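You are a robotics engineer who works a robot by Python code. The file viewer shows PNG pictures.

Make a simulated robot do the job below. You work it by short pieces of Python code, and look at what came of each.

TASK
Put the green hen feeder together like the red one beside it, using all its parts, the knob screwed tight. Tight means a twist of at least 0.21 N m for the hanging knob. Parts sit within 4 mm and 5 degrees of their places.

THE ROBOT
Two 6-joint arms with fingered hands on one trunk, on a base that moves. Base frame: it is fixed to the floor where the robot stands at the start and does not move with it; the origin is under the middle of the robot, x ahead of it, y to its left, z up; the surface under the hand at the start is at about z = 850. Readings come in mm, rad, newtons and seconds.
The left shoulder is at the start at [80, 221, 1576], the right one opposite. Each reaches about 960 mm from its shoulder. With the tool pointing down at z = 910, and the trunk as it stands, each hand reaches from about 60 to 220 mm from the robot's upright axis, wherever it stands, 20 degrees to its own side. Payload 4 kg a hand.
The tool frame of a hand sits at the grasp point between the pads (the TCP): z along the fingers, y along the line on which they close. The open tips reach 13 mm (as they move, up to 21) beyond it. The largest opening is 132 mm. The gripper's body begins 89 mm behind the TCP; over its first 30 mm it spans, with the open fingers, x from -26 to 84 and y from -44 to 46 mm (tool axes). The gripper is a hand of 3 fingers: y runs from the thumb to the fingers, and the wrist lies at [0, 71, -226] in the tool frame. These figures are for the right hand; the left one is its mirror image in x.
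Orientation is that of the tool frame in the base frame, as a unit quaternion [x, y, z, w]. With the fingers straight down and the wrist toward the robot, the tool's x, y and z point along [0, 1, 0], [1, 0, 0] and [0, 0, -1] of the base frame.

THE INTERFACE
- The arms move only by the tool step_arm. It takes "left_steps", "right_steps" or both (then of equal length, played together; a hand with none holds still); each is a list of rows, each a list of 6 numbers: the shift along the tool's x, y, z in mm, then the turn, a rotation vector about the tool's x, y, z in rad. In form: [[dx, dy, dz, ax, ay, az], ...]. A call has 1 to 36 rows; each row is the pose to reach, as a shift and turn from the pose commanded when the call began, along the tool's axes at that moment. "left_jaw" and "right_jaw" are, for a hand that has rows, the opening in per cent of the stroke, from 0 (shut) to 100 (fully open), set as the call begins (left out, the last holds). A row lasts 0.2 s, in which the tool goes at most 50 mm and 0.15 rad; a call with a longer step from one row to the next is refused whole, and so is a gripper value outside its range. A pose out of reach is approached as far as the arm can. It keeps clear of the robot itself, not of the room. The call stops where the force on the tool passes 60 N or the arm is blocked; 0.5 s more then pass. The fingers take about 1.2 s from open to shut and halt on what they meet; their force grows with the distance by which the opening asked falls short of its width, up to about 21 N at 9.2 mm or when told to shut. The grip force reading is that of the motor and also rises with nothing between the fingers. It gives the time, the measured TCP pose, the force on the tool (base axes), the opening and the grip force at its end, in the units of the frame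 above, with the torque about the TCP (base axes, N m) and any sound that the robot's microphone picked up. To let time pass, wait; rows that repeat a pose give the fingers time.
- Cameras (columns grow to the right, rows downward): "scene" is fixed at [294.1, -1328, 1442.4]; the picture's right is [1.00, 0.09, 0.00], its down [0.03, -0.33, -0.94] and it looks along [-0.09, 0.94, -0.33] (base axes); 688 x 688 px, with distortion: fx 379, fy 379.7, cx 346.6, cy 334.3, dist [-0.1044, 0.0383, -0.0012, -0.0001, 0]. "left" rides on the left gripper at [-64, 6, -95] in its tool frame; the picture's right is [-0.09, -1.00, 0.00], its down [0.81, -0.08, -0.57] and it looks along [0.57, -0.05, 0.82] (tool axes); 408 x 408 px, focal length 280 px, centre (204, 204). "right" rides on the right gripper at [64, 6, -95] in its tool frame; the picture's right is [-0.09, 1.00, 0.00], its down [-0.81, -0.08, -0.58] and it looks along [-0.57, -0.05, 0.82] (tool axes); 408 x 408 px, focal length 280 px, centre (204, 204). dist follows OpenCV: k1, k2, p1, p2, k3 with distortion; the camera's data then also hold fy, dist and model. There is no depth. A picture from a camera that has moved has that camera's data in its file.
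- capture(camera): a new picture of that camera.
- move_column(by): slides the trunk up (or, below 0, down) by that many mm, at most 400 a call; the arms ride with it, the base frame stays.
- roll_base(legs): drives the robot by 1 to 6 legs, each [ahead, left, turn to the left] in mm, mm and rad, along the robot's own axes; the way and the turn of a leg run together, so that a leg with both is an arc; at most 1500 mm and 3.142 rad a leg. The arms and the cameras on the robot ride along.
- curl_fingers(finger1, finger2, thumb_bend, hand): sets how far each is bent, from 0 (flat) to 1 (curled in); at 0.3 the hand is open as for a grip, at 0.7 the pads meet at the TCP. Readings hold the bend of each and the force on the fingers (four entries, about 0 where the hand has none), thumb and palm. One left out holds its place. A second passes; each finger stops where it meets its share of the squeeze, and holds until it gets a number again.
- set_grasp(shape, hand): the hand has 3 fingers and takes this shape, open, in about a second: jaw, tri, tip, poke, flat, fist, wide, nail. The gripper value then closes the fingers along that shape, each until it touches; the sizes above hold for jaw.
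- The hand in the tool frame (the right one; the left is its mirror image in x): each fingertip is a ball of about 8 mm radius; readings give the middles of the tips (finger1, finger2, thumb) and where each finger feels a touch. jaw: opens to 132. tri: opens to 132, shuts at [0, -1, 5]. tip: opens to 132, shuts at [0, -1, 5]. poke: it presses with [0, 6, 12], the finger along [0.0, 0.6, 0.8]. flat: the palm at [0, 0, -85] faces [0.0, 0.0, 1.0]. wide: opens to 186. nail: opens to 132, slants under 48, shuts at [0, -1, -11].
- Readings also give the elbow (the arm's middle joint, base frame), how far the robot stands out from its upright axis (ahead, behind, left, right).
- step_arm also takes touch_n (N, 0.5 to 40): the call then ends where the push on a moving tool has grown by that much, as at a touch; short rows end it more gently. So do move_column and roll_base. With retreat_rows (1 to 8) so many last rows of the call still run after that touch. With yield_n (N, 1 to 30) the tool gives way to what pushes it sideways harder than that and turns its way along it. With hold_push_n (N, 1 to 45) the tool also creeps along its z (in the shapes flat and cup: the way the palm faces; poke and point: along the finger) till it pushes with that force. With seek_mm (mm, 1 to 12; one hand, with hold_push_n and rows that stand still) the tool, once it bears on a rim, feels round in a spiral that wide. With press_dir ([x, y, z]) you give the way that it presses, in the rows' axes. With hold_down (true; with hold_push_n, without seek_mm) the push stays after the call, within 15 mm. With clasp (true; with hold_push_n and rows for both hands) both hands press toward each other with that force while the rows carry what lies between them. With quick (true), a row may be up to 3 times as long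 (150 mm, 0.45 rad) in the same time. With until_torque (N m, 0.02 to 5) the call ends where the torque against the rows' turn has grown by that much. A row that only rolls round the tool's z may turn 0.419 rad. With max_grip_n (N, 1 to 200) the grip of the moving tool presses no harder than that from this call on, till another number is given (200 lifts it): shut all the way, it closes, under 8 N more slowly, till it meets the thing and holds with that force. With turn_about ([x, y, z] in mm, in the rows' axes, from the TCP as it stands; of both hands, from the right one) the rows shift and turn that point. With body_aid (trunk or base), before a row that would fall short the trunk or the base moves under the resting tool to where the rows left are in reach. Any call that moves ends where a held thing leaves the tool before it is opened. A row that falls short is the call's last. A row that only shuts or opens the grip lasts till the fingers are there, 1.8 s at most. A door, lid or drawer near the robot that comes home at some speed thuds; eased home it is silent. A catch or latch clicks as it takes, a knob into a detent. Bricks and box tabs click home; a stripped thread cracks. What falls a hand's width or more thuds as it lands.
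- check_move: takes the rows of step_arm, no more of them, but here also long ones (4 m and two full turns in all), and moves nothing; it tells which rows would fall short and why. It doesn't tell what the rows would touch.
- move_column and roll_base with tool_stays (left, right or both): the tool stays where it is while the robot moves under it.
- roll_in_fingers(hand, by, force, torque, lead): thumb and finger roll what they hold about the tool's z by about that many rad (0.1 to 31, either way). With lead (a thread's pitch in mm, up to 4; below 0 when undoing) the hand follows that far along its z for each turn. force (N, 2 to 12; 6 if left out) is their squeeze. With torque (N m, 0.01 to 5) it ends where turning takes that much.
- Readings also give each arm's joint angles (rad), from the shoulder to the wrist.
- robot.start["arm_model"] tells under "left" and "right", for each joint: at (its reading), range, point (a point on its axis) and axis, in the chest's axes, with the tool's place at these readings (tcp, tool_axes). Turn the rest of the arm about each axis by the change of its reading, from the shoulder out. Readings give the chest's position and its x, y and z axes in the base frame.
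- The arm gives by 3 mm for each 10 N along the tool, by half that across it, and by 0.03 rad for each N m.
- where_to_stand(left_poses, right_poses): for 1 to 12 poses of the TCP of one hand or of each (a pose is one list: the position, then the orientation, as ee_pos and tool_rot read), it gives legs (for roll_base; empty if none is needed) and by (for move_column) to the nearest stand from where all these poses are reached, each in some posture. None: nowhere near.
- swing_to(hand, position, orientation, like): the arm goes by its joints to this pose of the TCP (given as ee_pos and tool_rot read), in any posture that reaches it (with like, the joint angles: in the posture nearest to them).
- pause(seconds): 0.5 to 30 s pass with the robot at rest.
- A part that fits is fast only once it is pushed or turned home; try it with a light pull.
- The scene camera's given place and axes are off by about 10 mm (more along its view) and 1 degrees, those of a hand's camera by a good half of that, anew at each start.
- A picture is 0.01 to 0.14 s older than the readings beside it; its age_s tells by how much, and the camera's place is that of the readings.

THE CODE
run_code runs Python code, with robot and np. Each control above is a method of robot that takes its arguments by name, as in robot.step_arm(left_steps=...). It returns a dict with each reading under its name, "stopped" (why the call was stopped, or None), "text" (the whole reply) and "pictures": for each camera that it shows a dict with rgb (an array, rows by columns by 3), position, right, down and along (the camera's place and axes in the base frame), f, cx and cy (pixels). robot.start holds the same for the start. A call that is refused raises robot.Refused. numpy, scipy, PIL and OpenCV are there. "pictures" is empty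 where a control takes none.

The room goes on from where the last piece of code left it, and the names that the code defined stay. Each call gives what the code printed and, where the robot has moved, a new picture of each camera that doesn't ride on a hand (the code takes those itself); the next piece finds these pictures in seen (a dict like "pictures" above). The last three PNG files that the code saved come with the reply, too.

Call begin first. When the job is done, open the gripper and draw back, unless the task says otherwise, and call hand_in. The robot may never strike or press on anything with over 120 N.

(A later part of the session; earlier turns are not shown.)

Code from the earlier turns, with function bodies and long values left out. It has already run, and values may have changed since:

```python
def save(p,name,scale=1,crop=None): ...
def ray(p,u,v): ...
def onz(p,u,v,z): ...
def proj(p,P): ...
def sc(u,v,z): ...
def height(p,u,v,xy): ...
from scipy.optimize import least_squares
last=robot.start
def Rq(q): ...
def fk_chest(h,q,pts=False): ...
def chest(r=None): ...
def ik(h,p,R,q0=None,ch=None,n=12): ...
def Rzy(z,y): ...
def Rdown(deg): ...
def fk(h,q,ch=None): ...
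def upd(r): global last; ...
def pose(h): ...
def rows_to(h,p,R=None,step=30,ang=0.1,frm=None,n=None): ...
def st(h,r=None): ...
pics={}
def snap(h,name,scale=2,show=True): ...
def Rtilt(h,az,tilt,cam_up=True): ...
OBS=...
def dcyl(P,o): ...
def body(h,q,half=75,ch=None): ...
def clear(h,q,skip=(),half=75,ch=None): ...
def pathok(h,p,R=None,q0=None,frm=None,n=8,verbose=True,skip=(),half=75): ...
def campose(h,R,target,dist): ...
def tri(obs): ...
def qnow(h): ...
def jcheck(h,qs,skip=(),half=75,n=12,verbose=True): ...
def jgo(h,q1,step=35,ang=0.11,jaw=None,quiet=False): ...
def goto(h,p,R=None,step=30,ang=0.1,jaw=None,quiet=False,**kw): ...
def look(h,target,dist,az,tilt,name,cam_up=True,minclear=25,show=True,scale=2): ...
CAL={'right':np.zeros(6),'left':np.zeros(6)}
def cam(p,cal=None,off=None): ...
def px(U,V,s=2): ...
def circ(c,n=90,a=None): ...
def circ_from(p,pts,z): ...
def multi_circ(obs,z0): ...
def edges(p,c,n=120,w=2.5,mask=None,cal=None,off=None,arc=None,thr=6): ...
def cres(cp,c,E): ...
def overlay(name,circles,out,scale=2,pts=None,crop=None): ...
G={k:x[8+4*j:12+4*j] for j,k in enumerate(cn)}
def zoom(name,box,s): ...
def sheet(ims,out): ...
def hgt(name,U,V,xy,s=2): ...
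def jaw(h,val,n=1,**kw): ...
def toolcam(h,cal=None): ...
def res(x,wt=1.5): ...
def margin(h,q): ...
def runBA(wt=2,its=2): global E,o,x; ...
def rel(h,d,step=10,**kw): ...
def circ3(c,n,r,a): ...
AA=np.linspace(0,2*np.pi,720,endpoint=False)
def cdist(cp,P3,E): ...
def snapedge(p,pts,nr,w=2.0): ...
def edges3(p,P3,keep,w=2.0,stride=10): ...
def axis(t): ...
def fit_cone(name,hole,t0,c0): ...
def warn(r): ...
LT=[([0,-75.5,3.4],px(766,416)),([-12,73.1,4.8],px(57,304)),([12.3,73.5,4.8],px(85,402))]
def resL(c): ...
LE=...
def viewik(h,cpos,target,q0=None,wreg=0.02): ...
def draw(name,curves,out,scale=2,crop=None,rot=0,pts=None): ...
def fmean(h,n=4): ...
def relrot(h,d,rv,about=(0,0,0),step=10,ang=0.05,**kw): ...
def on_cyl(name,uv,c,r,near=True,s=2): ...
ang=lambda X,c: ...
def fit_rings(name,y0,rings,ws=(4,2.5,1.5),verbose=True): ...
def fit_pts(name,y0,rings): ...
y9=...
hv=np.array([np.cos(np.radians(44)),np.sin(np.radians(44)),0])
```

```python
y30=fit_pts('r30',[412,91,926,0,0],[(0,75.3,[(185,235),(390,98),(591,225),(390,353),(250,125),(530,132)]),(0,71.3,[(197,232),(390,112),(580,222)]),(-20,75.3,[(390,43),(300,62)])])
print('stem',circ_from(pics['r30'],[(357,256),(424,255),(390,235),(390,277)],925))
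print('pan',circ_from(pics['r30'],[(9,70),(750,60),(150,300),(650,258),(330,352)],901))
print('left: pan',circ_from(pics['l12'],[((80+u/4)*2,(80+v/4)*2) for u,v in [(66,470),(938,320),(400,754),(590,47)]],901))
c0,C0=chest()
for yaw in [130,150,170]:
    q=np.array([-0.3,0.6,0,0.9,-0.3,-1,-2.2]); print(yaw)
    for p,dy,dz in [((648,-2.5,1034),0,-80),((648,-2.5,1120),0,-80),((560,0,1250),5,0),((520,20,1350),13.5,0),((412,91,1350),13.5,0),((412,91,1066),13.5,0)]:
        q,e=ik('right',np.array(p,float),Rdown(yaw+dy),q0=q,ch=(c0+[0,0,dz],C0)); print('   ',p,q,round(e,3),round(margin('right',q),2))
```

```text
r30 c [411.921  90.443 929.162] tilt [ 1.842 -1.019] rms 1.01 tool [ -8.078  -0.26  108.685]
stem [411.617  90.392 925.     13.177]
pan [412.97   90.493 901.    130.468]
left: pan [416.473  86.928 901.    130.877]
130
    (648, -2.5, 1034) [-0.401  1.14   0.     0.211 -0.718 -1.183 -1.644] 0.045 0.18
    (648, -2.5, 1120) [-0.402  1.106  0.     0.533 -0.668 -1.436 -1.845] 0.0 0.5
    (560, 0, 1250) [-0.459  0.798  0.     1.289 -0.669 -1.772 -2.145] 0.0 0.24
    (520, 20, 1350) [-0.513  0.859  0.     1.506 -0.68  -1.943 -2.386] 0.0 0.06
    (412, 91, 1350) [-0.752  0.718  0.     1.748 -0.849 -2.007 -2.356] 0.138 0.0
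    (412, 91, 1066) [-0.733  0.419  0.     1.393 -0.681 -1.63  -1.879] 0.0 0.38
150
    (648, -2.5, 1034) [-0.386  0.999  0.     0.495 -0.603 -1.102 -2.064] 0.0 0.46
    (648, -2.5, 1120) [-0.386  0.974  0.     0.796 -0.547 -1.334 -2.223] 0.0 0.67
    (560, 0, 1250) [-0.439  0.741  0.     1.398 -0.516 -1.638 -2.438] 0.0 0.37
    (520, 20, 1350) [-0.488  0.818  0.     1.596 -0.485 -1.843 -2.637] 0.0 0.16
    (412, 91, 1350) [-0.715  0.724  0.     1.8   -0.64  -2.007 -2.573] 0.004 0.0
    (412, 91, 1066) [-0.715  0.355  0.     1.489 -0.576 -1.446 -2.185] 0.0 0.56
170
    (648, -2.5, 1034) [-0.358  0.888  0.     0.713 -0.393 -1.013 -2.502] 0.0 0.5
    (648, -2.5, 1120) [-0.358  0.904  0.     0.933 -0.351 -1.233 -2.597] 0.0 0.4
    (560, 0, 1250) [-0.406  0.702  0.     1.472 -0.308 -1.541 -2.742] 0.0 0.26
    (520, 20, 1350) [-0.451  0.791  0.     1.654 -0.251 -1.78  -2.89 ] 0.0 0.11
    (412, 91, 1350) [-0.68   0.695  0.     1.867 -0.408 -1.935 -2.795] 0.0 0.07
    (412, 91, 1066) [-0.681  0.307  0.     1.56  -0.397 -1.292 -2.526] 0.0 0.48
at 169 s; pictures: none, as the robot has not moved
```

```python
PC=np.array([412.2,90.4]); OBS['rod']=(*PC,4,850,1138); OBS['pan']=(*PC,131,850,903); OBS['collar']=(*PC,76,850,928)
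for az in [45,55,65]:
    q=np.array([-0.3,0.6,0,0.9,-0.3,-1,-2.2]); print(az)
    for p,dy,dz in [((648,-2.5,1030),0,-50),((648,-2.5,1120),0,-50),((648,-2.5,1170),0,0),((600,0,1345),13.5,0),((412,91,1345),13.5,0),((412,91,1062),13.5,0)]:
        q,e=ik('right',np.array(p,float),Rtilt('right',az+dy,20,False),q0=q,ch=(c0+[0,0,dz],C0)); P=c0+[0,0,dz]+fk_chest('right',q,True); print('   ',p,q,round(e,3),round(margin('right',q),2),'elbow',P[3].round(),'wrist',P[5].round())
```

```text
45
    (648, -2.5, 1030) [-0.352  0.721  0.     0.885 -0.569 -1.069 -1.737] 0.0 0.85 elbow [ 218. -124. 1270.] wrist [ 540.   -6. 1246.]
    (648, -2.5, 1120) [-0.352  0.738  0.     1.117 -0.515 -1.282 -1.876] 0.0 0.72 elbow [ 222. -123. 1275.] wrist [ 540.   -6. 1336.]
    (648, -2.5, 1170) [-0.352  0.738  0.     1.117 -0.515 -1.282 -1.876] 0.0 0.72 elbow [ 222. -123. 1325.] wrist [ 540.   -6. 1386.]
    (600, 0, 1345) [-0.343  0.817  0.     1.526 -0.342 -1.64  -2.272] 0.0 0.37 elbow [ 241. -119. 1348.] wrist [ 495.  -28. 1561.]
    (412, 91, 1345) [-0.68   0.591  0.     2.008 -0.592 -1.96  -2.197] 0.0 0.05 elbow [ 146.  -69. 1287.] wrist [ 307.   63. 1561.]
    (412, 91, 1062) [-0.681  0.196  0.     1.662 -0.561 -1.331 -1.798] 0.0 0.68 elbow [  45. -150. 1216.] wrist [ 308.   63. 1278.]
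55
    (648, -2.5, 1030) [-0.323  0.705  0.     0.913 -0.448 -0.981 -1.952] 0.0 0.88 elbow [ 217. -133. 1266.] wrist [ 542.  -24. 1246.]
    (648, -2.5, 1120) [-0.323  0.726  0.     1.139 -0.395 -1.205 -2.065] 0.0 0.8 elbow [ 222. -132. 1272.] wrist [ 542.  -24. 1336.]
    (648, -2.5, 1170) [-0.323  0.726  0.     1.139 -0.395 -1.205 -2.065] 0.0 0.8 elbow [ 222. -132. 1322.] wrist [ 542.  -24. 1386.]
    (600, 0, 1345) [-0.311  0.819  0.     1.522 -0.204 -1.598 -2.414] 0.0 0.41 elbow [ 244. -128. 1349.] wrist [ 502.  -45. 1561.]
    (412, 91, 1345) [-0.641  0.582  0.     2.027 -0.446 -1.914 -2.304] 0.0 0.09 elbow [ 150.  -78. 1285.] wrist [ 314.   46. 1561.]
    (412, 91, 1062) [-0.642  0.182  0.     1.68  -0.446 -1.235 -1.987] 0.0 0.77 elbow [  43. -157. 1215.] wrist [ 314.   46. 1278.]
65
    (648, -2.5, 1030) [-0.294  0.705  0.     0.913 -0.299 -0.906 -2.187] 0.0 0.82 elbow [ 219. -141. 1266.] wrist [ 548.  -41. 1246.]
    (648, -2.5, 1120) [-0.294  0.726  0.     1.139 -0.258 -1.142 -2.266] 0.0 0.74 elbow [ 224. -139. 1272.] wrist [ 548.  -42. 1336.]
    (648, -2.5, 1170) [-0.294  0.726  0.     1.139 -0.258 -1.142 -2.266] 0.0 0.74 elbow [ 224. -139. 1322.] wrist [ 548.  -42. 1386.]
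    (600, 0, 1345) [-0.28   0.829  0.     1.502 -0.063 -1.568 -2.559] 0.0 0.44 elbow [ 249. -136. 1352.] wrist [ 511.  -61. 1561.]
    (412, 91, 1345) [-0.6    0.58   0.     2.032 -0.295 -1.877 -2.412] 0.0 0.13 elbow [ 155.  -86. 1284.] wrist [ 323.   30. 1561.]
    (412, 91, 1062) [-0.601  0.178  0.     1.685 -0.307 -1.16  -2.194] 0.0 0.81 elbow [  45. -161. 1214.] wrist [ 324.   30. 1278.]
at 169 s; pictures: none, as the robot has not moved
```

```python
q=viewik('left',np.array([400,310,1230.]),[640,0,1010]); cl=jcheck('left',[q])
if cl[0]>30: jgo('left',q)
Rh=Rtilt('right',60,20,False)
P,R=pose('right')
pathok('right',[370,-90,1140],R,half=90); goto('right',[370,-90,1140],R,jaw=68)
pathok('right',[648,-2.5,1125],Rh,half=80); goto('right',[648,-2.5,1125],Rh)
snap('right','r31',show=False); snap('left','l13',show=False)
overlay('r31',[G['hoprim']],'o1.png'); overlay('l13',[G['hoprim']],'o2.png')
```

```text
q [ 0.169 -0.212  0.     2.116  0.726 -0.503  2.52 ] campos err [0. 0. 0.] dir err 8.88021550537573e-05 tcp [ 462.  232. 1173.]
jclear (113, 'lid')
left t 170.6 pos [ 463.1  232.2 1173.3] z [ 0.714 -0.151 -0.683] y [-0.683  0.062 -0.728] F [0.7, -0.9, 0.1] T [0.01, 0.03, 0.03] w 132.0 gf 0.1 stop None
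  q [ 0.168 -0.209  0.     2.117  0.719 -0.503  2.527] want [ 0.169 -0.212  0.     2.116  0.726 -0.503  2.52 ]
path err 0.0 jump 0.07 clear (82, 'rod') q [-0.341 -0.175  0.     2.251 -0.435 -1.319 -1.851]
right t 172.7 pos [ 370.2  -89.5 1138.2] z [ 0.385  0.377 -0.842] y [-0.696  0.718  0.003] F [-0.5, -0.4, 0.2] T [-0.02, -0.01, 0.04] w 126.3 gf 0.0 stop None
path err 0.0 jump 0.23 clear (54, 'hopper') q [-0.31   0.711  0.     1.034 -0.35  -1.059 -2.118]
right t 175.2 pos [ 647.    -3.7 1127.5] z [ 0.17   0.294 -0.941] y [-0.866  0.501  0.   ] F [-0.2, 0.4, -0.4] T [-0.01, 0.0, 0.02] w 126.3 gf 0.0 stop None
at 175 s; pictures: scene, o1.png, o2.png
```

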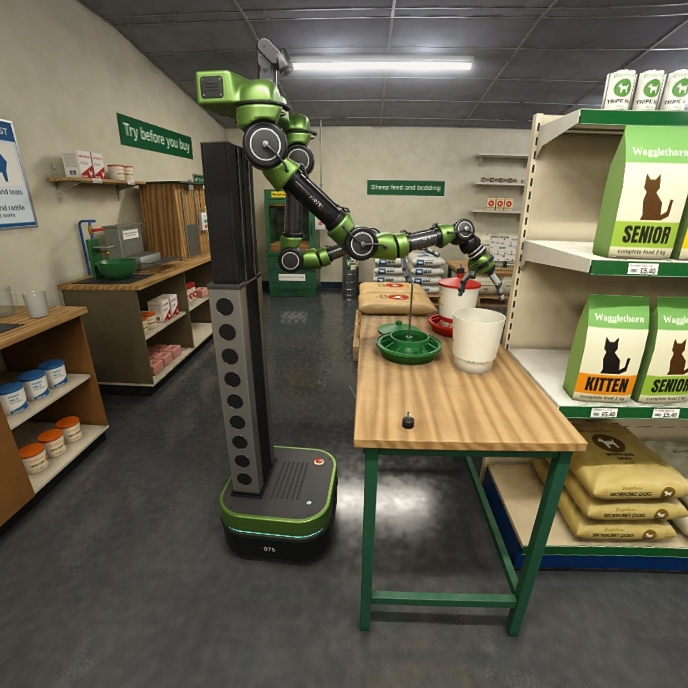

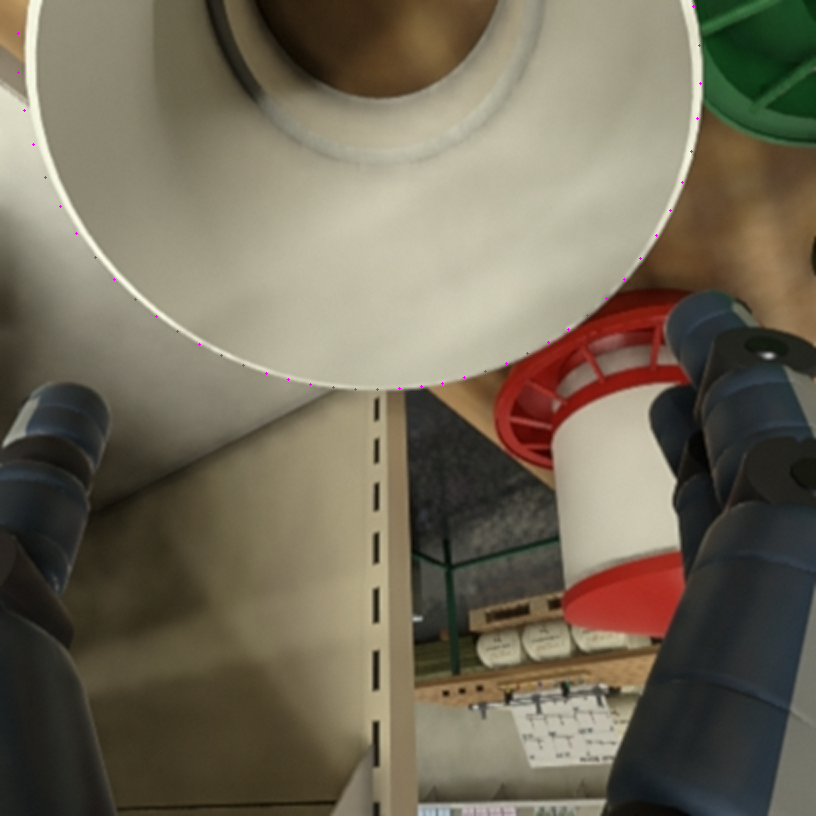

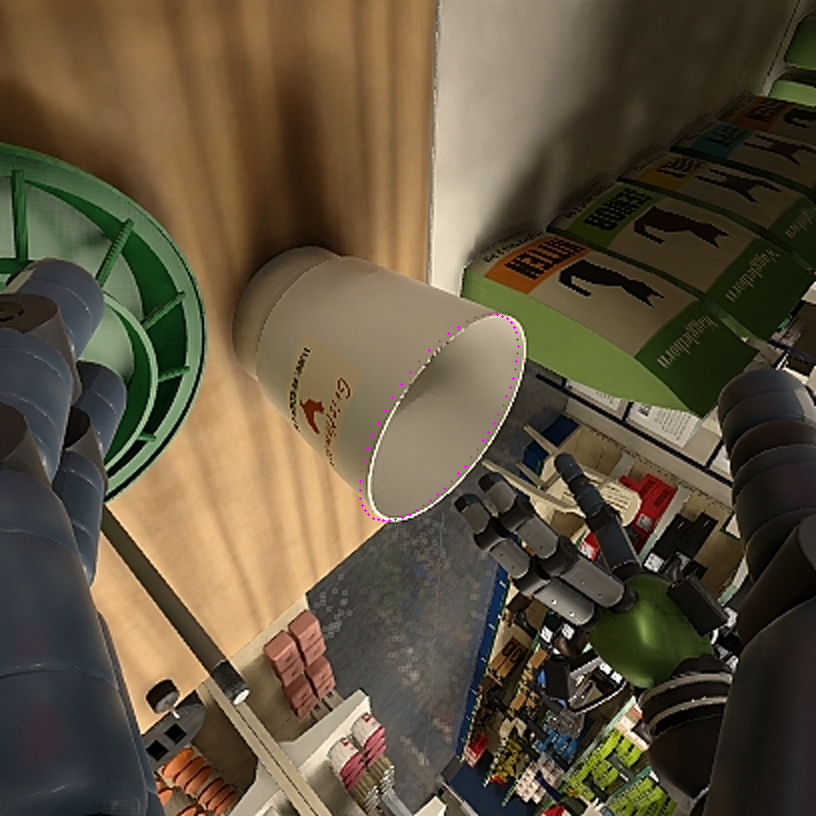

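```python
P,R=pose('left'); goto('left',P+[-30,20,50],R)
r=upd(robot.move_column(by=-45)); warn(r)
r=goto('right',[647.6,-2.3,1032],Rh,step=5,touch_n=3)
jaw('right',76,n=3,max_grip_n=200)
jaw('right',82,n=4); print(last.get('right_touch'),last['right_mean force'])
```

```text
left t 176.4 pos [ 433.   251.2 1221.4] z [ 0.715 -0.152 -0.683] y [-0.682  0.064 -0.728] F [0.7, 0.4, 0.1] T [0.02, 0.02, -0.01] w 132.0 gf 0.1 stop None
right t 180.2 pos [ 648.    -1.5 1033.5] z [ 0.168  0.297 -0.94 ] y [-0.865  0.503  0.004] F [0.1, 0.1, -0.4] T [0.02, -0.01, 0.02] w 126.3 gf 0.1 stop None
right w 140.4 gf 0.1 tips [[12.4, 75.6, 4.5], [-11.3, 77.1, 3.6], [-0.6, -78.4, 2.8]] ff [3.9, 1.8, 0.1, 0.0, 5.2, 0.0] bend [0.28, 0.27, 0.31]
right w 134.5 gf 0.1 tips [[11.7, 80.3, 3.0], [-12.4, 84.3, -1.5], [-0.6, -72.6, 4.4]] ff [21.4, 12.6, 0.1, 0.0, 32.6, 0.1] bend [0.23, 0.21, 0.32]
[[16.4, 89.5, 7.5], [-15.5, 90.6, 5.1], [-0.8, -81.0, 9.6]] [0.06, -0.22, 2.57]
at 188 s; pictures: scene
```

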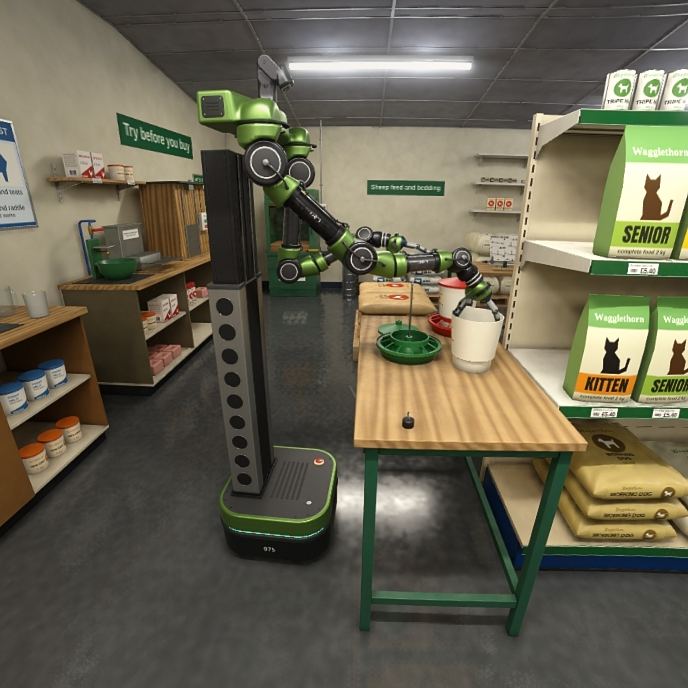

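```python
jaw('right',78.5,n=4); print(last.get('right_touch'),last['right_mean force'])
snap('left','l14',show=False)
rel('right',[0,0,12],step=3); fmean('right',6); print(last.get('right_touch'),last['right_fingertips'])
snap('left','l15',show=False); snap('right','r32')
sheet([zoom('l14',(90,90,370,340),3),zoom('l15',(90,90,370,340),3)],'z1.png')
```

```text
right w 135.2 gf 0.0 tips [[12.3, 78.1, 5.6], [-11.9, 80.9, 1.3], [-0.1, -76.0, 4.2]] ff [20.7, 10.7, 0.1, 0.0, 32.1, 0.1] bend [0.25, 0.24, 0.3]
[[16.2, 86.2, 9.3], [-15.0, 88.1, 7.2], [-4.0, -84.4, 9.0]] [0.1, -0.59, 6.27]
right t 196.0 pos [ 648.7   -2.2 1043.4] z [ 0.174  0.298 -0.939] y [-0.866  0.501 -0.001] F [0.0, -0.4, -1.4] T [0.01, 0.01, 0.0] w 140.1 gf 0.0 stop None
right Fmean [-0.29, 0.14, -0.69] T [0.15, 0.36, 0.03] w 123.6 ff [13.4, 8.9, 0.0, 0.0, 22.6, 0.0]
[[15.6, 79.5, -0.2], [-7.0, 82.6, 0.0], [-4.8, -93.1, 4.3]] [[11.3, 71.7, -0.6], [-11.8, 75.8, -2.2], [0.7, -84.1, -1.3]]
at 198 s; pictures: scene, r32.png, z1.png
```

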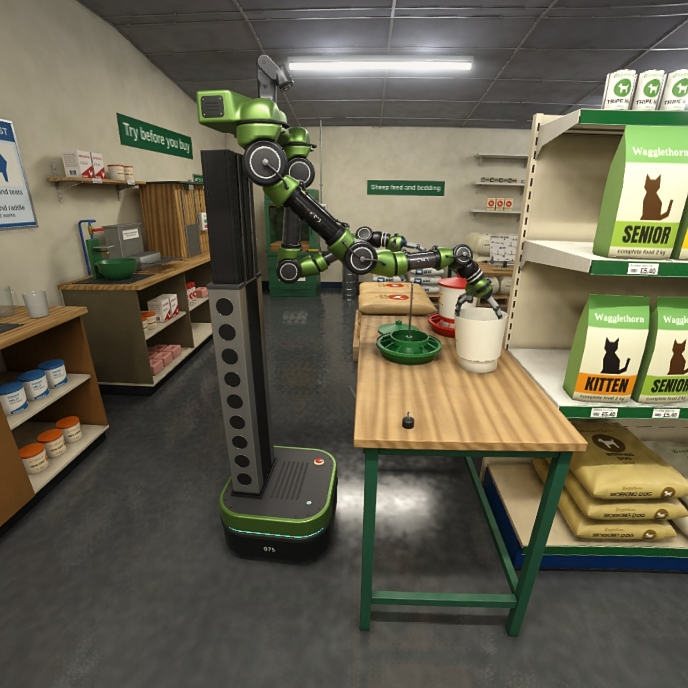

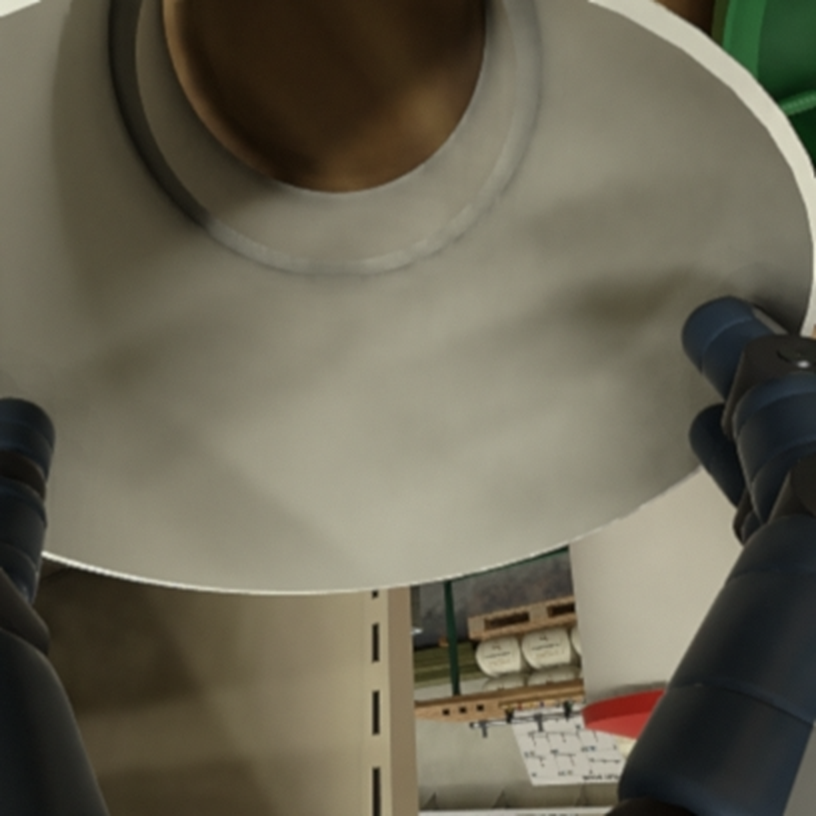

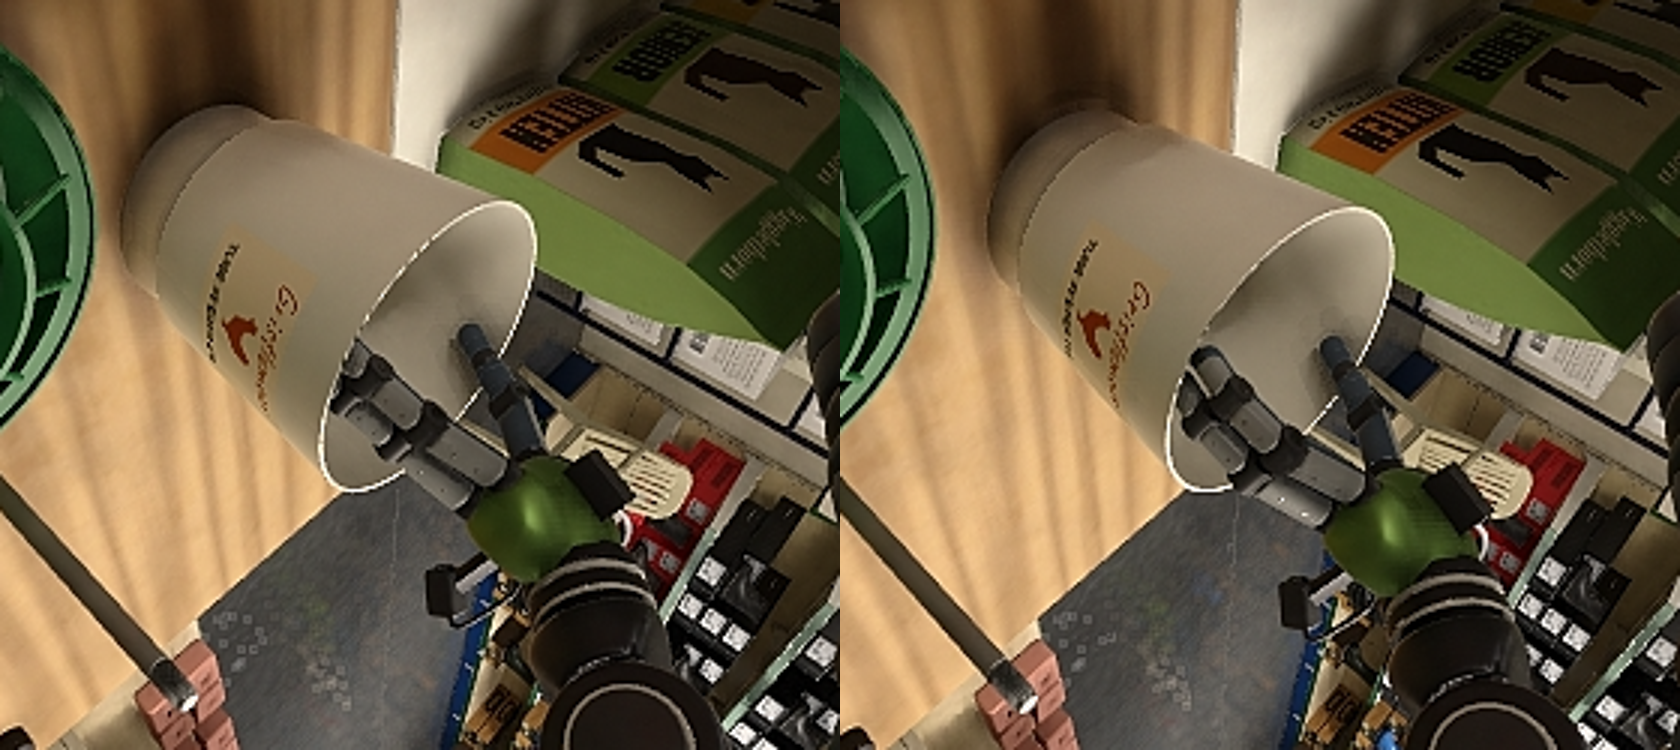

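```python
r=rel('right',[0,0,-12],step=1.5,touch_n=3)
print(last['right_fingertips'],last['right_finger forces'])
jaw('right',55,n=4)
rel('right',[0,0,90],step=8,touch_n=4)
snap('right','r33',show=False); snap('left','l16',show=False)
overlay('r33',[G['hoprim']],'o1.png'); overlay('l16',[G['hoprim']],'o2.png')
```

```text
>> stopped in row 3 (right hand): the force on the tool changed by as much as was asked; the commanded pose now lies on the row's line, as far along as the tool got
right t 200.0 pos [ 650.8   -4.4 1047.7] z [ 0.177  0.308 -0.935] y [-0.865  0.501  0.002] F [0.0, -1.5, 1.1] T [-0.02, 0.12, 0.01] w 139.8 gf 0.2 stop stopped in row 3 (right hand): the force on the tool changed by as much as was asked; the commanded pose now lies on the row's line, as far along as the tool got
[[12.6, 78.7, 5.1], [-12.2, 82.3, 0.3], [0.0, -78.4, 1.5]] [22.0, 7.2, 0.0, 0.0, 28.6, 0.0]
right w 102.0 gf 0.0 tips [[12.1, 59.0, 4.8], [-12.0, 58.8, 5.3], [-0.8, -59.5, 4.0]] ff [0.0, 0.0, 0.0, 0.0, 0.0, 0.1] bend [0.39, 0.39, 0.39]
right t 205.8 pos [ 650.1   -3.  1137.7] z [ 0.178  0.307 -0.935] y [-0.865  0.501  0.   ] F [-0.5, 0.9, -0.1] T [-0.02, -0.04, 0.01] w 102.4 gf 0.1 stop None
at 206 s; pictures: scene, o1.png, o2.png
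```

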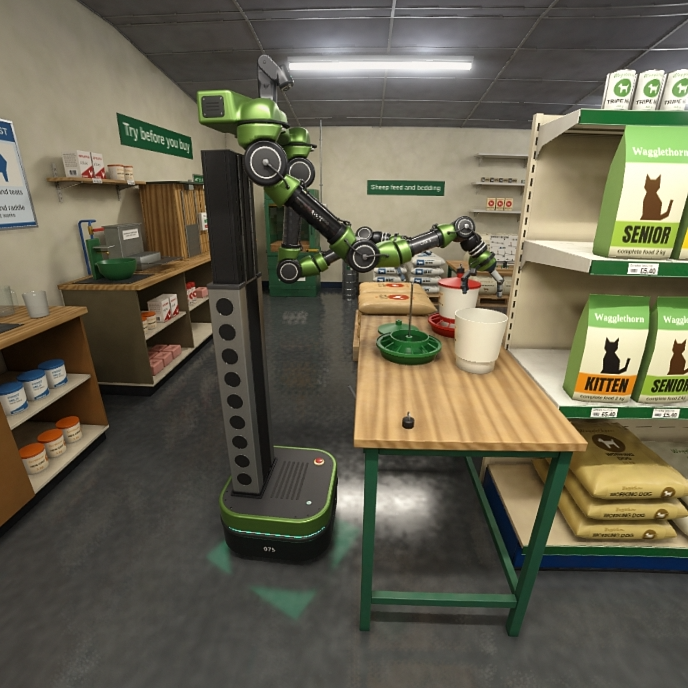

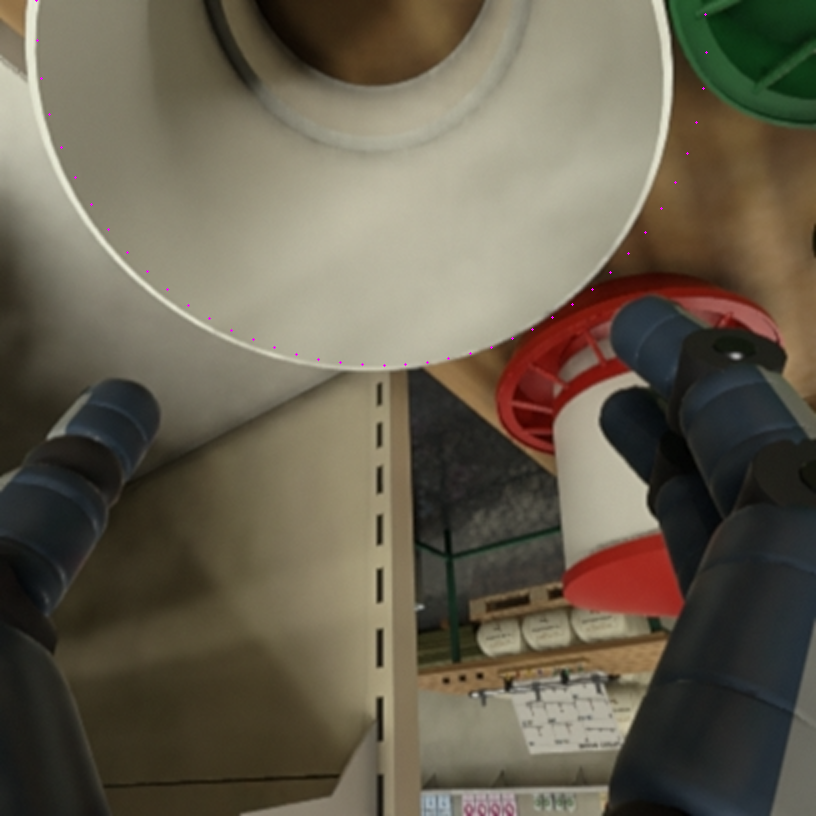

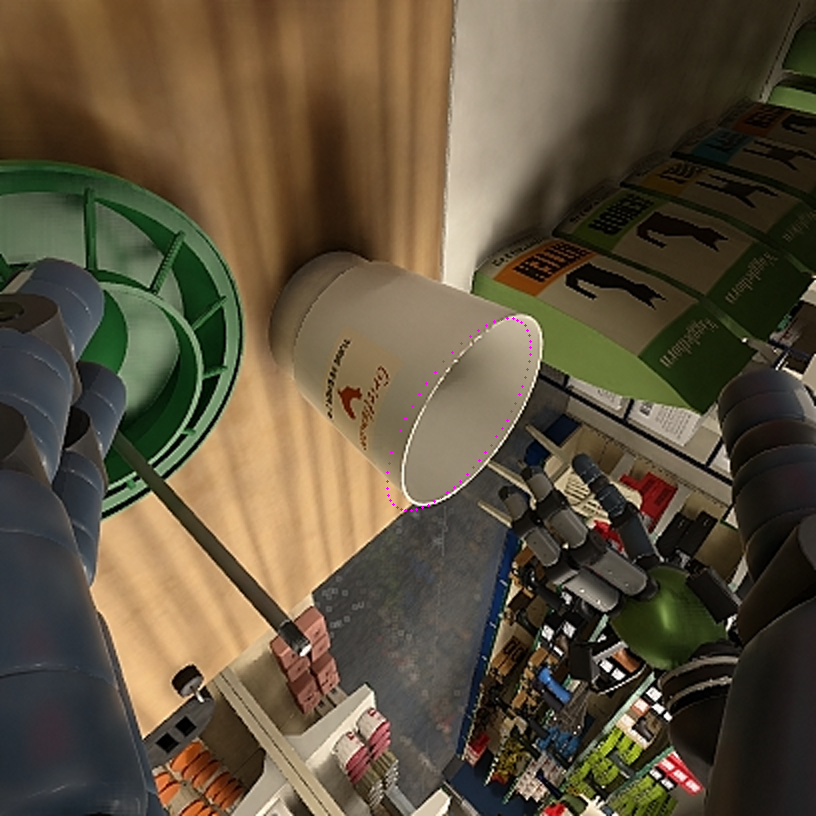

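```python
hc=circ_from(pics['r33'],[(26,50),(672,70),(380,371),(130,276),(600,275),(60,180),(645,205)],1049.7); print(hc)
hl=circ_from(pics['l16'],[(520,314),(543,350),(402,470),(422,506),(460,355),(490,462)],1049.7); print(hl)
print('label',on_cyl('l16',(350,398),hl,84))
HC=hc[:2].copy(); OBS['hopper']=(*HC,93,850,1050)
def hands(c,z,d,tilt,rad=89.):
    out={}
    for h,s in [('left',1),('right',-1)]:
        u=np.array([-np.sin(np.radians(d)),np.cos(np.radians(d)),0])*s
        R=Rtilt(h,d,tilt,True); out[h]=(np.r_[c,z]+u*rad-R@np.array([0,0,4.5]),R)
    return out
c0=np.array([-114.5,0.5,1576.]); C0=np.eye(3)
for tilt in [40,55]:
  for d in [-10,0]:
    print('tilt',tilt,'d',d)
    for h in ['left','right']:
        q=np.array([0,0.5,0,1,0.9,-1.5,1.0]); out=[]
        for c,z,dd,dz in [(HC,1025,0,-45),(HC,1150,0,0),((600,20),1335,13,0),(PC,1335,13,0),(PC,1053,13,0)]:
            p,R=hands(c,z,d+dd,tilt)[h]; q,e=ik(h,p,R,q0=q,ch=(c0+[0,0,dz],C0)); print('   ',h,z,q,round(e,3),round(margin(h,q),2))
```

```text
[ 655.812   -1.319 1049.7     91.748]
[ 670.121  -14.705 1049.7     97.747]
label (np.float64(973.0), np.float64(163.8))
tilt 40 d -10
    left 1025 [-0.068  0.562  0.     1.024  0.861 -1.148  1.014] 0.0 0.86
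    left 1150 [-0.068  0.569  0.     1.247  0.8   -1.303  1.193] 0.0 0.7
    left 1335 [-0.102  0.558  0.     1.872  0.596 -1.635  1.758] 0.0 0.37
    left 1335 [ 0.073  0.213  0.     2.499  0.766 -1.914  1.863] 0.0 0.07
    left 1053 [ 0.073 -0.236  0.     1.999  0.773 -1.207  1.216] 0.0 0.57
    right 1025 [-0.168  0.401  0.     1.285  0.586 -0.92   1.479] 0.0 1.09
    right 1150 [-0.168  0.428  0.     1.477  0.515 -1.108  1.614] 0.0 0.9
    right 1335 [-0.147  0.597  0.     1.797  0.637 -1.629  1.704] 0.0 0.38
    right 1335 [-0.435  0.299  0.     2.352  0.434 -1.764  1.981] 0.0 0.21
    right 1053 [-0.437 -0.107  0.     1.88   0.522 -0.973  1.579] 0.0 0.69
tilt 40 d 0
    left 1025 [-0.115  0.468  0.     1.179  0.747 -1.031  1.236] 0.0 0.98
    left 1150 [-0.115  0.487  0.     1.382  0.675 -1.199  1.397] 0.0 0.81
    left 1335 [-0.17   0.52   0.     1.944  0.414 -1.59   1.91 ] 0.0 0.42
    left 1335 [-0.03   0.174  0.     2.566  0.549 -1.872  1.976] 0.009 0.0
    left 1053 [-0.031 -0.303  0.     2.054  0.621 -1.022  1.441] 0.0 0.51
    right 1025 [-0.109  0.467  0.     1.181  0.749 -1.035  1.232] 0.0 0.97
    right 1150 [-0.109  0.487  0.     1.383  0.678 -1.203  1.393] 0.0 0.8
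    right 1335 [-0.098  0.655  0.     1.684  0.784 -1.689  1.55 ] 0.0 0.32
    right 1335 [-0.345  0.335  0.     2.287  0.64  -1.805  1.854] 0.0 0.2
    right 1053 [-0.345 -0.053  0.     1.824  0.7   -1.122  1.332] 0.0 0.74
tilt 55 d -10
    left 1025 [-0.06   0.439  0.     1.096  1.036 -0.971  0.718] 0.0 1.04
    left 1150 [-0.06   0.433  0.     1.338  0.919 -1.104  0.946] 0.0 0.9
    left 1335 [-0.116  0.398  0.     1.987  0.567 -1.394  1.573] 0.0 0.58
    left 1335 [ 0.081  0.002  0.     2.566  0.728 -1.616  1.587] 0.017 0.0
    left 1053 [ 0.076 -0.347  0.     1.958  0.954 -0.937  0.857] 0.0 0.61
    right 1025 [-0.196  0.291  0.     1.318  0.667 -0.646  1.236] 0.0 1.25
    right 1150 [-0.196  0.301  0.     1.536  0.526 -0.836  1.426] 0.0 1.03
    right 1335 [-0.155  0.438  0.     1.919  0.624 -1.396  1.519] 0.0 0.61
    right 1335 [-0.486  0.112  0.     2.43   0.328 -1.463  1.793] 0.0 0.14
    right 1053 [-0.487 -0.21   0.     1.848  0.571 -0.632  1.352] 0.0 0.72
tilt 55 d 0
    left 1025 [-0.124  0.349  0.     1.233  0.895 -0.802  0.943] 0.0 1.2
    left 1150 [-0.124  0.354  0.     1.459  0.754 -0.959  1.162] 0.0 1.05
    left 1335 [-0.207  0.364  0.     2.045  0.335 -1.337  1.749] 0.0 0.52
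    left 1335 [-0.066 -0.011  0.     2.566  0.46  -1.53   1.735] 0.121 0.0
    left 1053 [-0.076 -0.409  0.     2.002  0.748 -0.678  1.136] 0.0 0.56
    right 1025 [-0.118  0.348  0.     1.234  0.897 -0.807  0.939] 0.0 1.2
    right 1150 [-0.118  0.353  0.     1.46   0.758 -0.964  1.158] 0.0 1.04
    right 1335 [-0.087  0.498  0.     1.814  0.814 -1.478  1.357] 0.0 0.53
    right 1335 [-0.36   0.149  0.     2.378  0.589 -1.525  1.633] 0.0 0.19
    right 1053 [-0.361 -0.163  0.     1.805  0.846 -0.833  1.015] 0.0 0.76
at 206 s; pictures: none, as the robot has not moved
```

```python
H0=G['hoprim'].copy(); H1=np.r_[HC,1049.7,92.0]
LPT=[('l2',G['lidhole'],(274,437)),('l2',G['rodbase'],(604,438)),('l3',G['lidhole'],(279,516)),('l3',G['rodbase'],(626,449)),
     ('l8',[407.5,84.5,925],(255,75)),('l9',[407.5,84.5,925],(432,435)),('l12',[*PC,925],((80+555/4)*2,(80+545/4)*2)),
     ('l13',[*PC,1138.2],(242,695)),('l16',[*PC,1138.2],(305,650))]
LC=[('l2',G['lid'],LE[('lid','l2')]),('l3',G['lid'],LE[('lid','l3')]),('l2',G['panrim'],LE[('panrim','l2')]),('l3',H0,LE[('hoprim','l3')]),
    ('l8',H0,[px(*u) for u in [(437,293),(631,232),(525,243),(545,279)]]),
    ('l13',H0,[px(*u) for u in [(503,313),(527,352),(367,487),(390,521),(430,362),(468,466)]]),
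    ('l16',H1,[px(*u) for u in [(520,314),(543,350),(402,470),(422,506),(460,355),(490,462)]])]
def resL(c):
    r=[c[:3]/6,c[3:]/0.012]
    for n,X,uv in LPT: r.append((proj(cam(pics[n],c),X)[0]-px(*uv))/1.0)
    for n,C,e in LC: e=np.array(e); r.append(cdist(cam(pics[n],c),circ(C,720),e)/1.0*min(1,np.sqrt(5/len(e))))
    r.append((proj(toolcam('left',c),[t[0] for t in LT])-np.array([t[1] for t in LT])).ravel()/3)
    return np.concatenate(r)
print(resL(CAL['left'])[6:24].round(1))
o=least_squares(resL,CAL['left'],loss='soft_l1',x_scale='jac'); print(o.x,np.sqrt(np.mean(o.fun**2))); print(o.fun[6:24].round(1),o.fun[-22:].round(1))
```

```text
[-0.1  0.7 -0.   0.6 -0.1 -0.1 -1.3 -0.7 -4.5 -1.3 -2.7  3.5 -3.  -0.4 -5.4  1.1 -4.3  1.1]
[-6.309 -0.444 -0.217 -0.007  0.014 -0.001] 0.8460956658174017
[ 1.2  0.8  0.9  0.8  1.5 -0.2 -0.3 -0.5 -2.6 -0.8 -1.   3.3 -1.3 -0.5 -2.6  0.3 -2.   0.5] [ 2.2 -3.   1.2 -0.6 -1.1 -3.4  2.2 -0.2  3.  -0.6  0.1 -2.9  2.4 -0.9  2.1 -3.3  1.4 -0.4  0.4 -0.8  0.3  0.2]
at 206 s; pictures: none, as the robot has not moved
```

```python
CAL['left']=o.x.copy()
upd(robot.set_grasp(shape='jaw',hand='right'))
r=upd(robot.move_column(by=45)); warn(r); print(last['chest position'])
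D0=-14; TL=40
Hs=hands(HC,1110,D0,TL)
qr,e=ik('right',*Hs['right'],q0=[-0.168,0.43,0,1.4,0.5,-1.1,1.6]); print(qr,e)
ql,e=ik('left',*Hs['left'],q0=[-0.068,0.57,0,1.2,0.8,-1.3,1.2]); print(ql,e)
print(qnow('right'),qnow('left'))
qa=np.array([0.05,0.25,0,1.9,-0.2,-1.3,-2.1]); qb=np.array([0.1,0.1,0,2.0,0.5,-1.3,1.5])
jcheck('right',[qa,qb,qr]); 
for t in np.linspace(0,1,7): print(fk('right',qa+(qb-qa)*t)[0])
jcheck('left',[ql])
```

```text
[-114.2, 1.7, 1573.7]
[-0.194  0.393  0.     1.424  0.466 -0.985  1.657] 3.89536745500539e-15
[-0.054  0.601  0.     1.087  0.858 -1.276  1.036] 1.9037165191865943e-12
[-0.305  0.723  0.     1.18  -0.319 -1.194 -2.169] [ 0.262 -0.243  0.     2.295  0.712 -0.668  2.58 ]
jclear (48, 'hopper')
[ 540.999 -216.811 1185.384]
[ 566.641 -182.768 1221.177]
[ 586.916 -184.441 1259.201]
[ 595.377 -213.434 1277.658]
[ 587.681 -249.237 1265.196]
[ 562.552 -268.571 1226.311]
[ 522.604 -256.002 1179.36 ]
jclear (2, 'other')
at 208 s; pictures: scene
```

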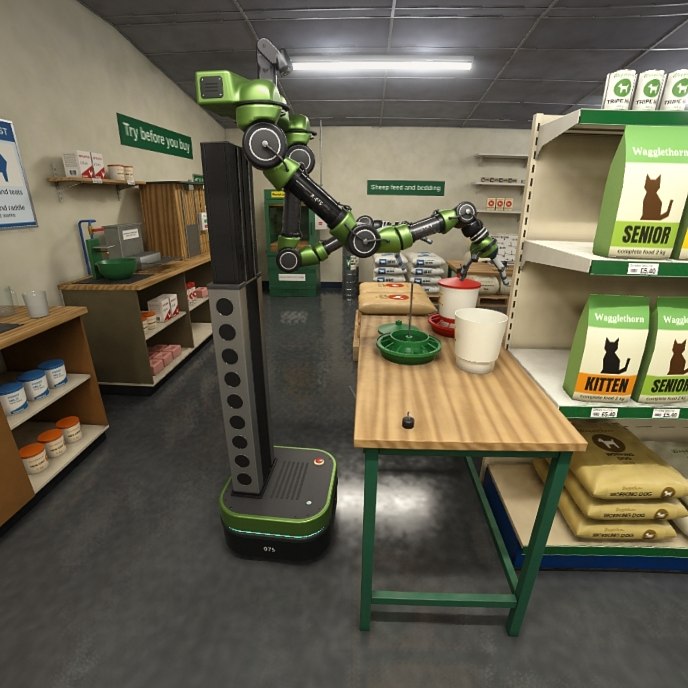

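```python
jgo('right',qa,jaw=100); jgo('right',qb)
look('right',[560,20,950],360,25,62,'r34',show=False)
overlay('r34',[H1,[*PC,901,130],[*PC,927,75.3]],'o1.png')
```

```text
right t 210.2 pos [ 541.2 -218.6 1187.8] z [ 0.43   0.364 -0.826] y [-0.625  0.78   0.019] F [0.6, 0.1, -0.5] T [0.02, -0.01, -0.02] w 130.3 gf 0.1 stop None
  q [ 0.052  0.25   0.     1.902 -0.192 -1.299 -2.105] want [ 0.05  0.25  0.    1.9  -0.2  -1.3  -2.1 ]
right t 218.4 pos [ 523.4 -257.  1180.1] z [ 0.665 -0.287 -0.69 ] y [-0.299 -0.948  0.107] F [0.1, 0.7, -0.6] T [-0.03, 0.0, -0.02] w 130.3 gf 0.1 stop None
  q [ 0.098  0.099  0.     1.995  0.496 -1.295  1.499] want [ 0.1  0.1  0.   2.   0.5 -1.3  1.5]
path err 0.0 jump 0.09 clear (54, 'rod') q [-0.099 -0.051  0.     1.962  1.046 -1.288  0.838]
right t 220.4 pos [ 464.8  -38.5 1166. ] z [ 0.802  0.367 -0.471] y [ 0.418 -0.909  0.002] F [-0.3, -0.2, -0.1] T [-0.02, 0.01, 0.04] w 130.3 gf 0.1 stop None
at 220 s; pictures: scene, o1.png
```

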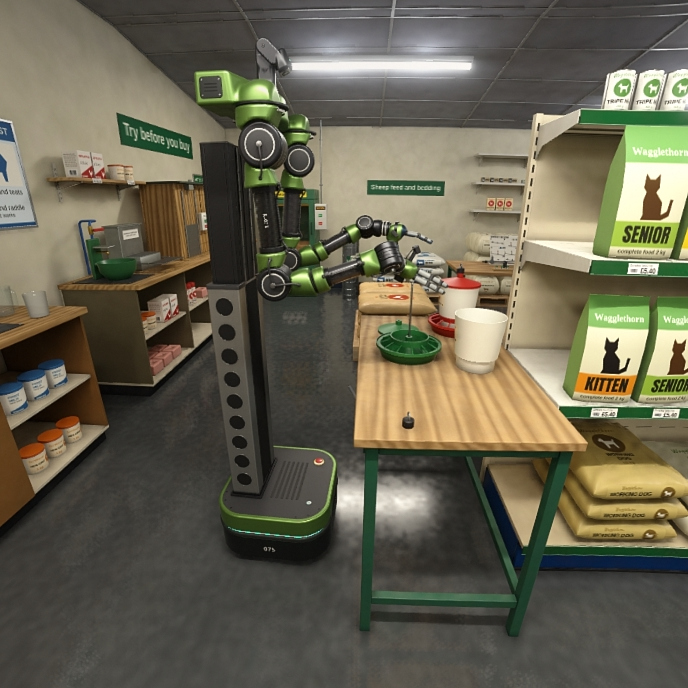

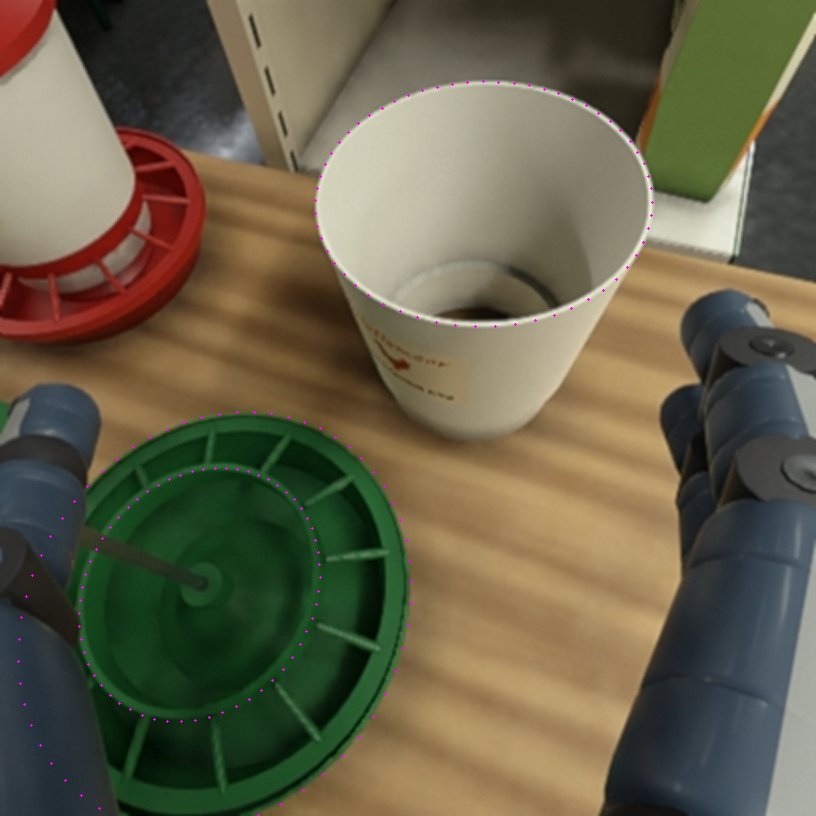

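```python
print('label',on_cyl('r34',(398,362),HC,84), 'spokes',[round(ang(onz(cam(pics['r34']),*px(*uv),899),PC)%30,1) for uv in [(290,436),(352,480),(387,553),(379,649),(320,741),(222,790)]])
pathok('right',*Hs['right']); goto('right',*Hs['right'],jaw=35)
qm=np.array([0.1,0.35,0,1.7,0.85,-1.45,1.2]); cl=jcheck('left',[qm,ql],half=55)
if cl[0]>15:
    jgo('left',qm,jaw=35); jgo('left',ql); goto('left',*Hs['left'])
snap('right','r35',show=False); snap('left','l17',show=False)
overlay('r35',[H1],'o1.png'); overlay('l17',[H1],'o2.png')
```

```text
label (np.float64(977.7), np.float64(165.2)) spokes [np.float64(2.7), np.float64(2.6), np.float64(3.4), np.float64(3.8), np.float64(3.6), np.float64(2.9)]
path err 0.0 jump 0.11 clear (48, 'hopper') q [-0.194  0.398  0.     1.411  0.468 -0.979  1.654]
right t 223.3 pos [ 630.8  -86.3 1116.1] z [ 0.62 -0.15 -0.77] y [-0.239 -0.971 -0.004] F [0.5, 1.4, 0.4] T [-0.03, 0.0, -0.01] w 47.0 gf 0.0 stop None
jclear (23, 'other')
left t 226.8 pos [ 604.3  179.9 1205.5] z [ 0.73  -0.082 -0.679] y [0.12  0.993 0.009] F [-0.2, -0.6, 0.0] T [-0.04, 0.0, 0.01] w 45.4 gf 0.0 stop None
  q [ 0.101  0.349  0.     1.705  0.848 -1.45   1.203] want [ 0.1   0.35  0.    1.7   0.85 -1.45  1.2 ]
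left t 228.4 pos [ 676.1   84.6 1112.4] z [ 0.622 -0.158 -0.767] y [ 0.244  0.97  -0.002] F [-0.1, 0.3, 0.5] T [0.01, 0.01, -0.01] w 45.4 gf 0.1 stop None
  q [-0.052  0.599  0.     1.086  0.86  -1.276  1.03 ] want [-0.054  0.601  0.     1.087  0.858 -1.276  1.036]
left t 229.2 pos [ 672.7   85.7 1112.1] z [ 0.621 -0.159 -0.768] y [ 0.246  0.969 -0.002] F [-0.5, 0.7, 0.3] T [0.02, -0.04, 0.04] w 45.4 gf 0.0 stop None
at 229 s; pictures: scene, o1.png, o2.png
```

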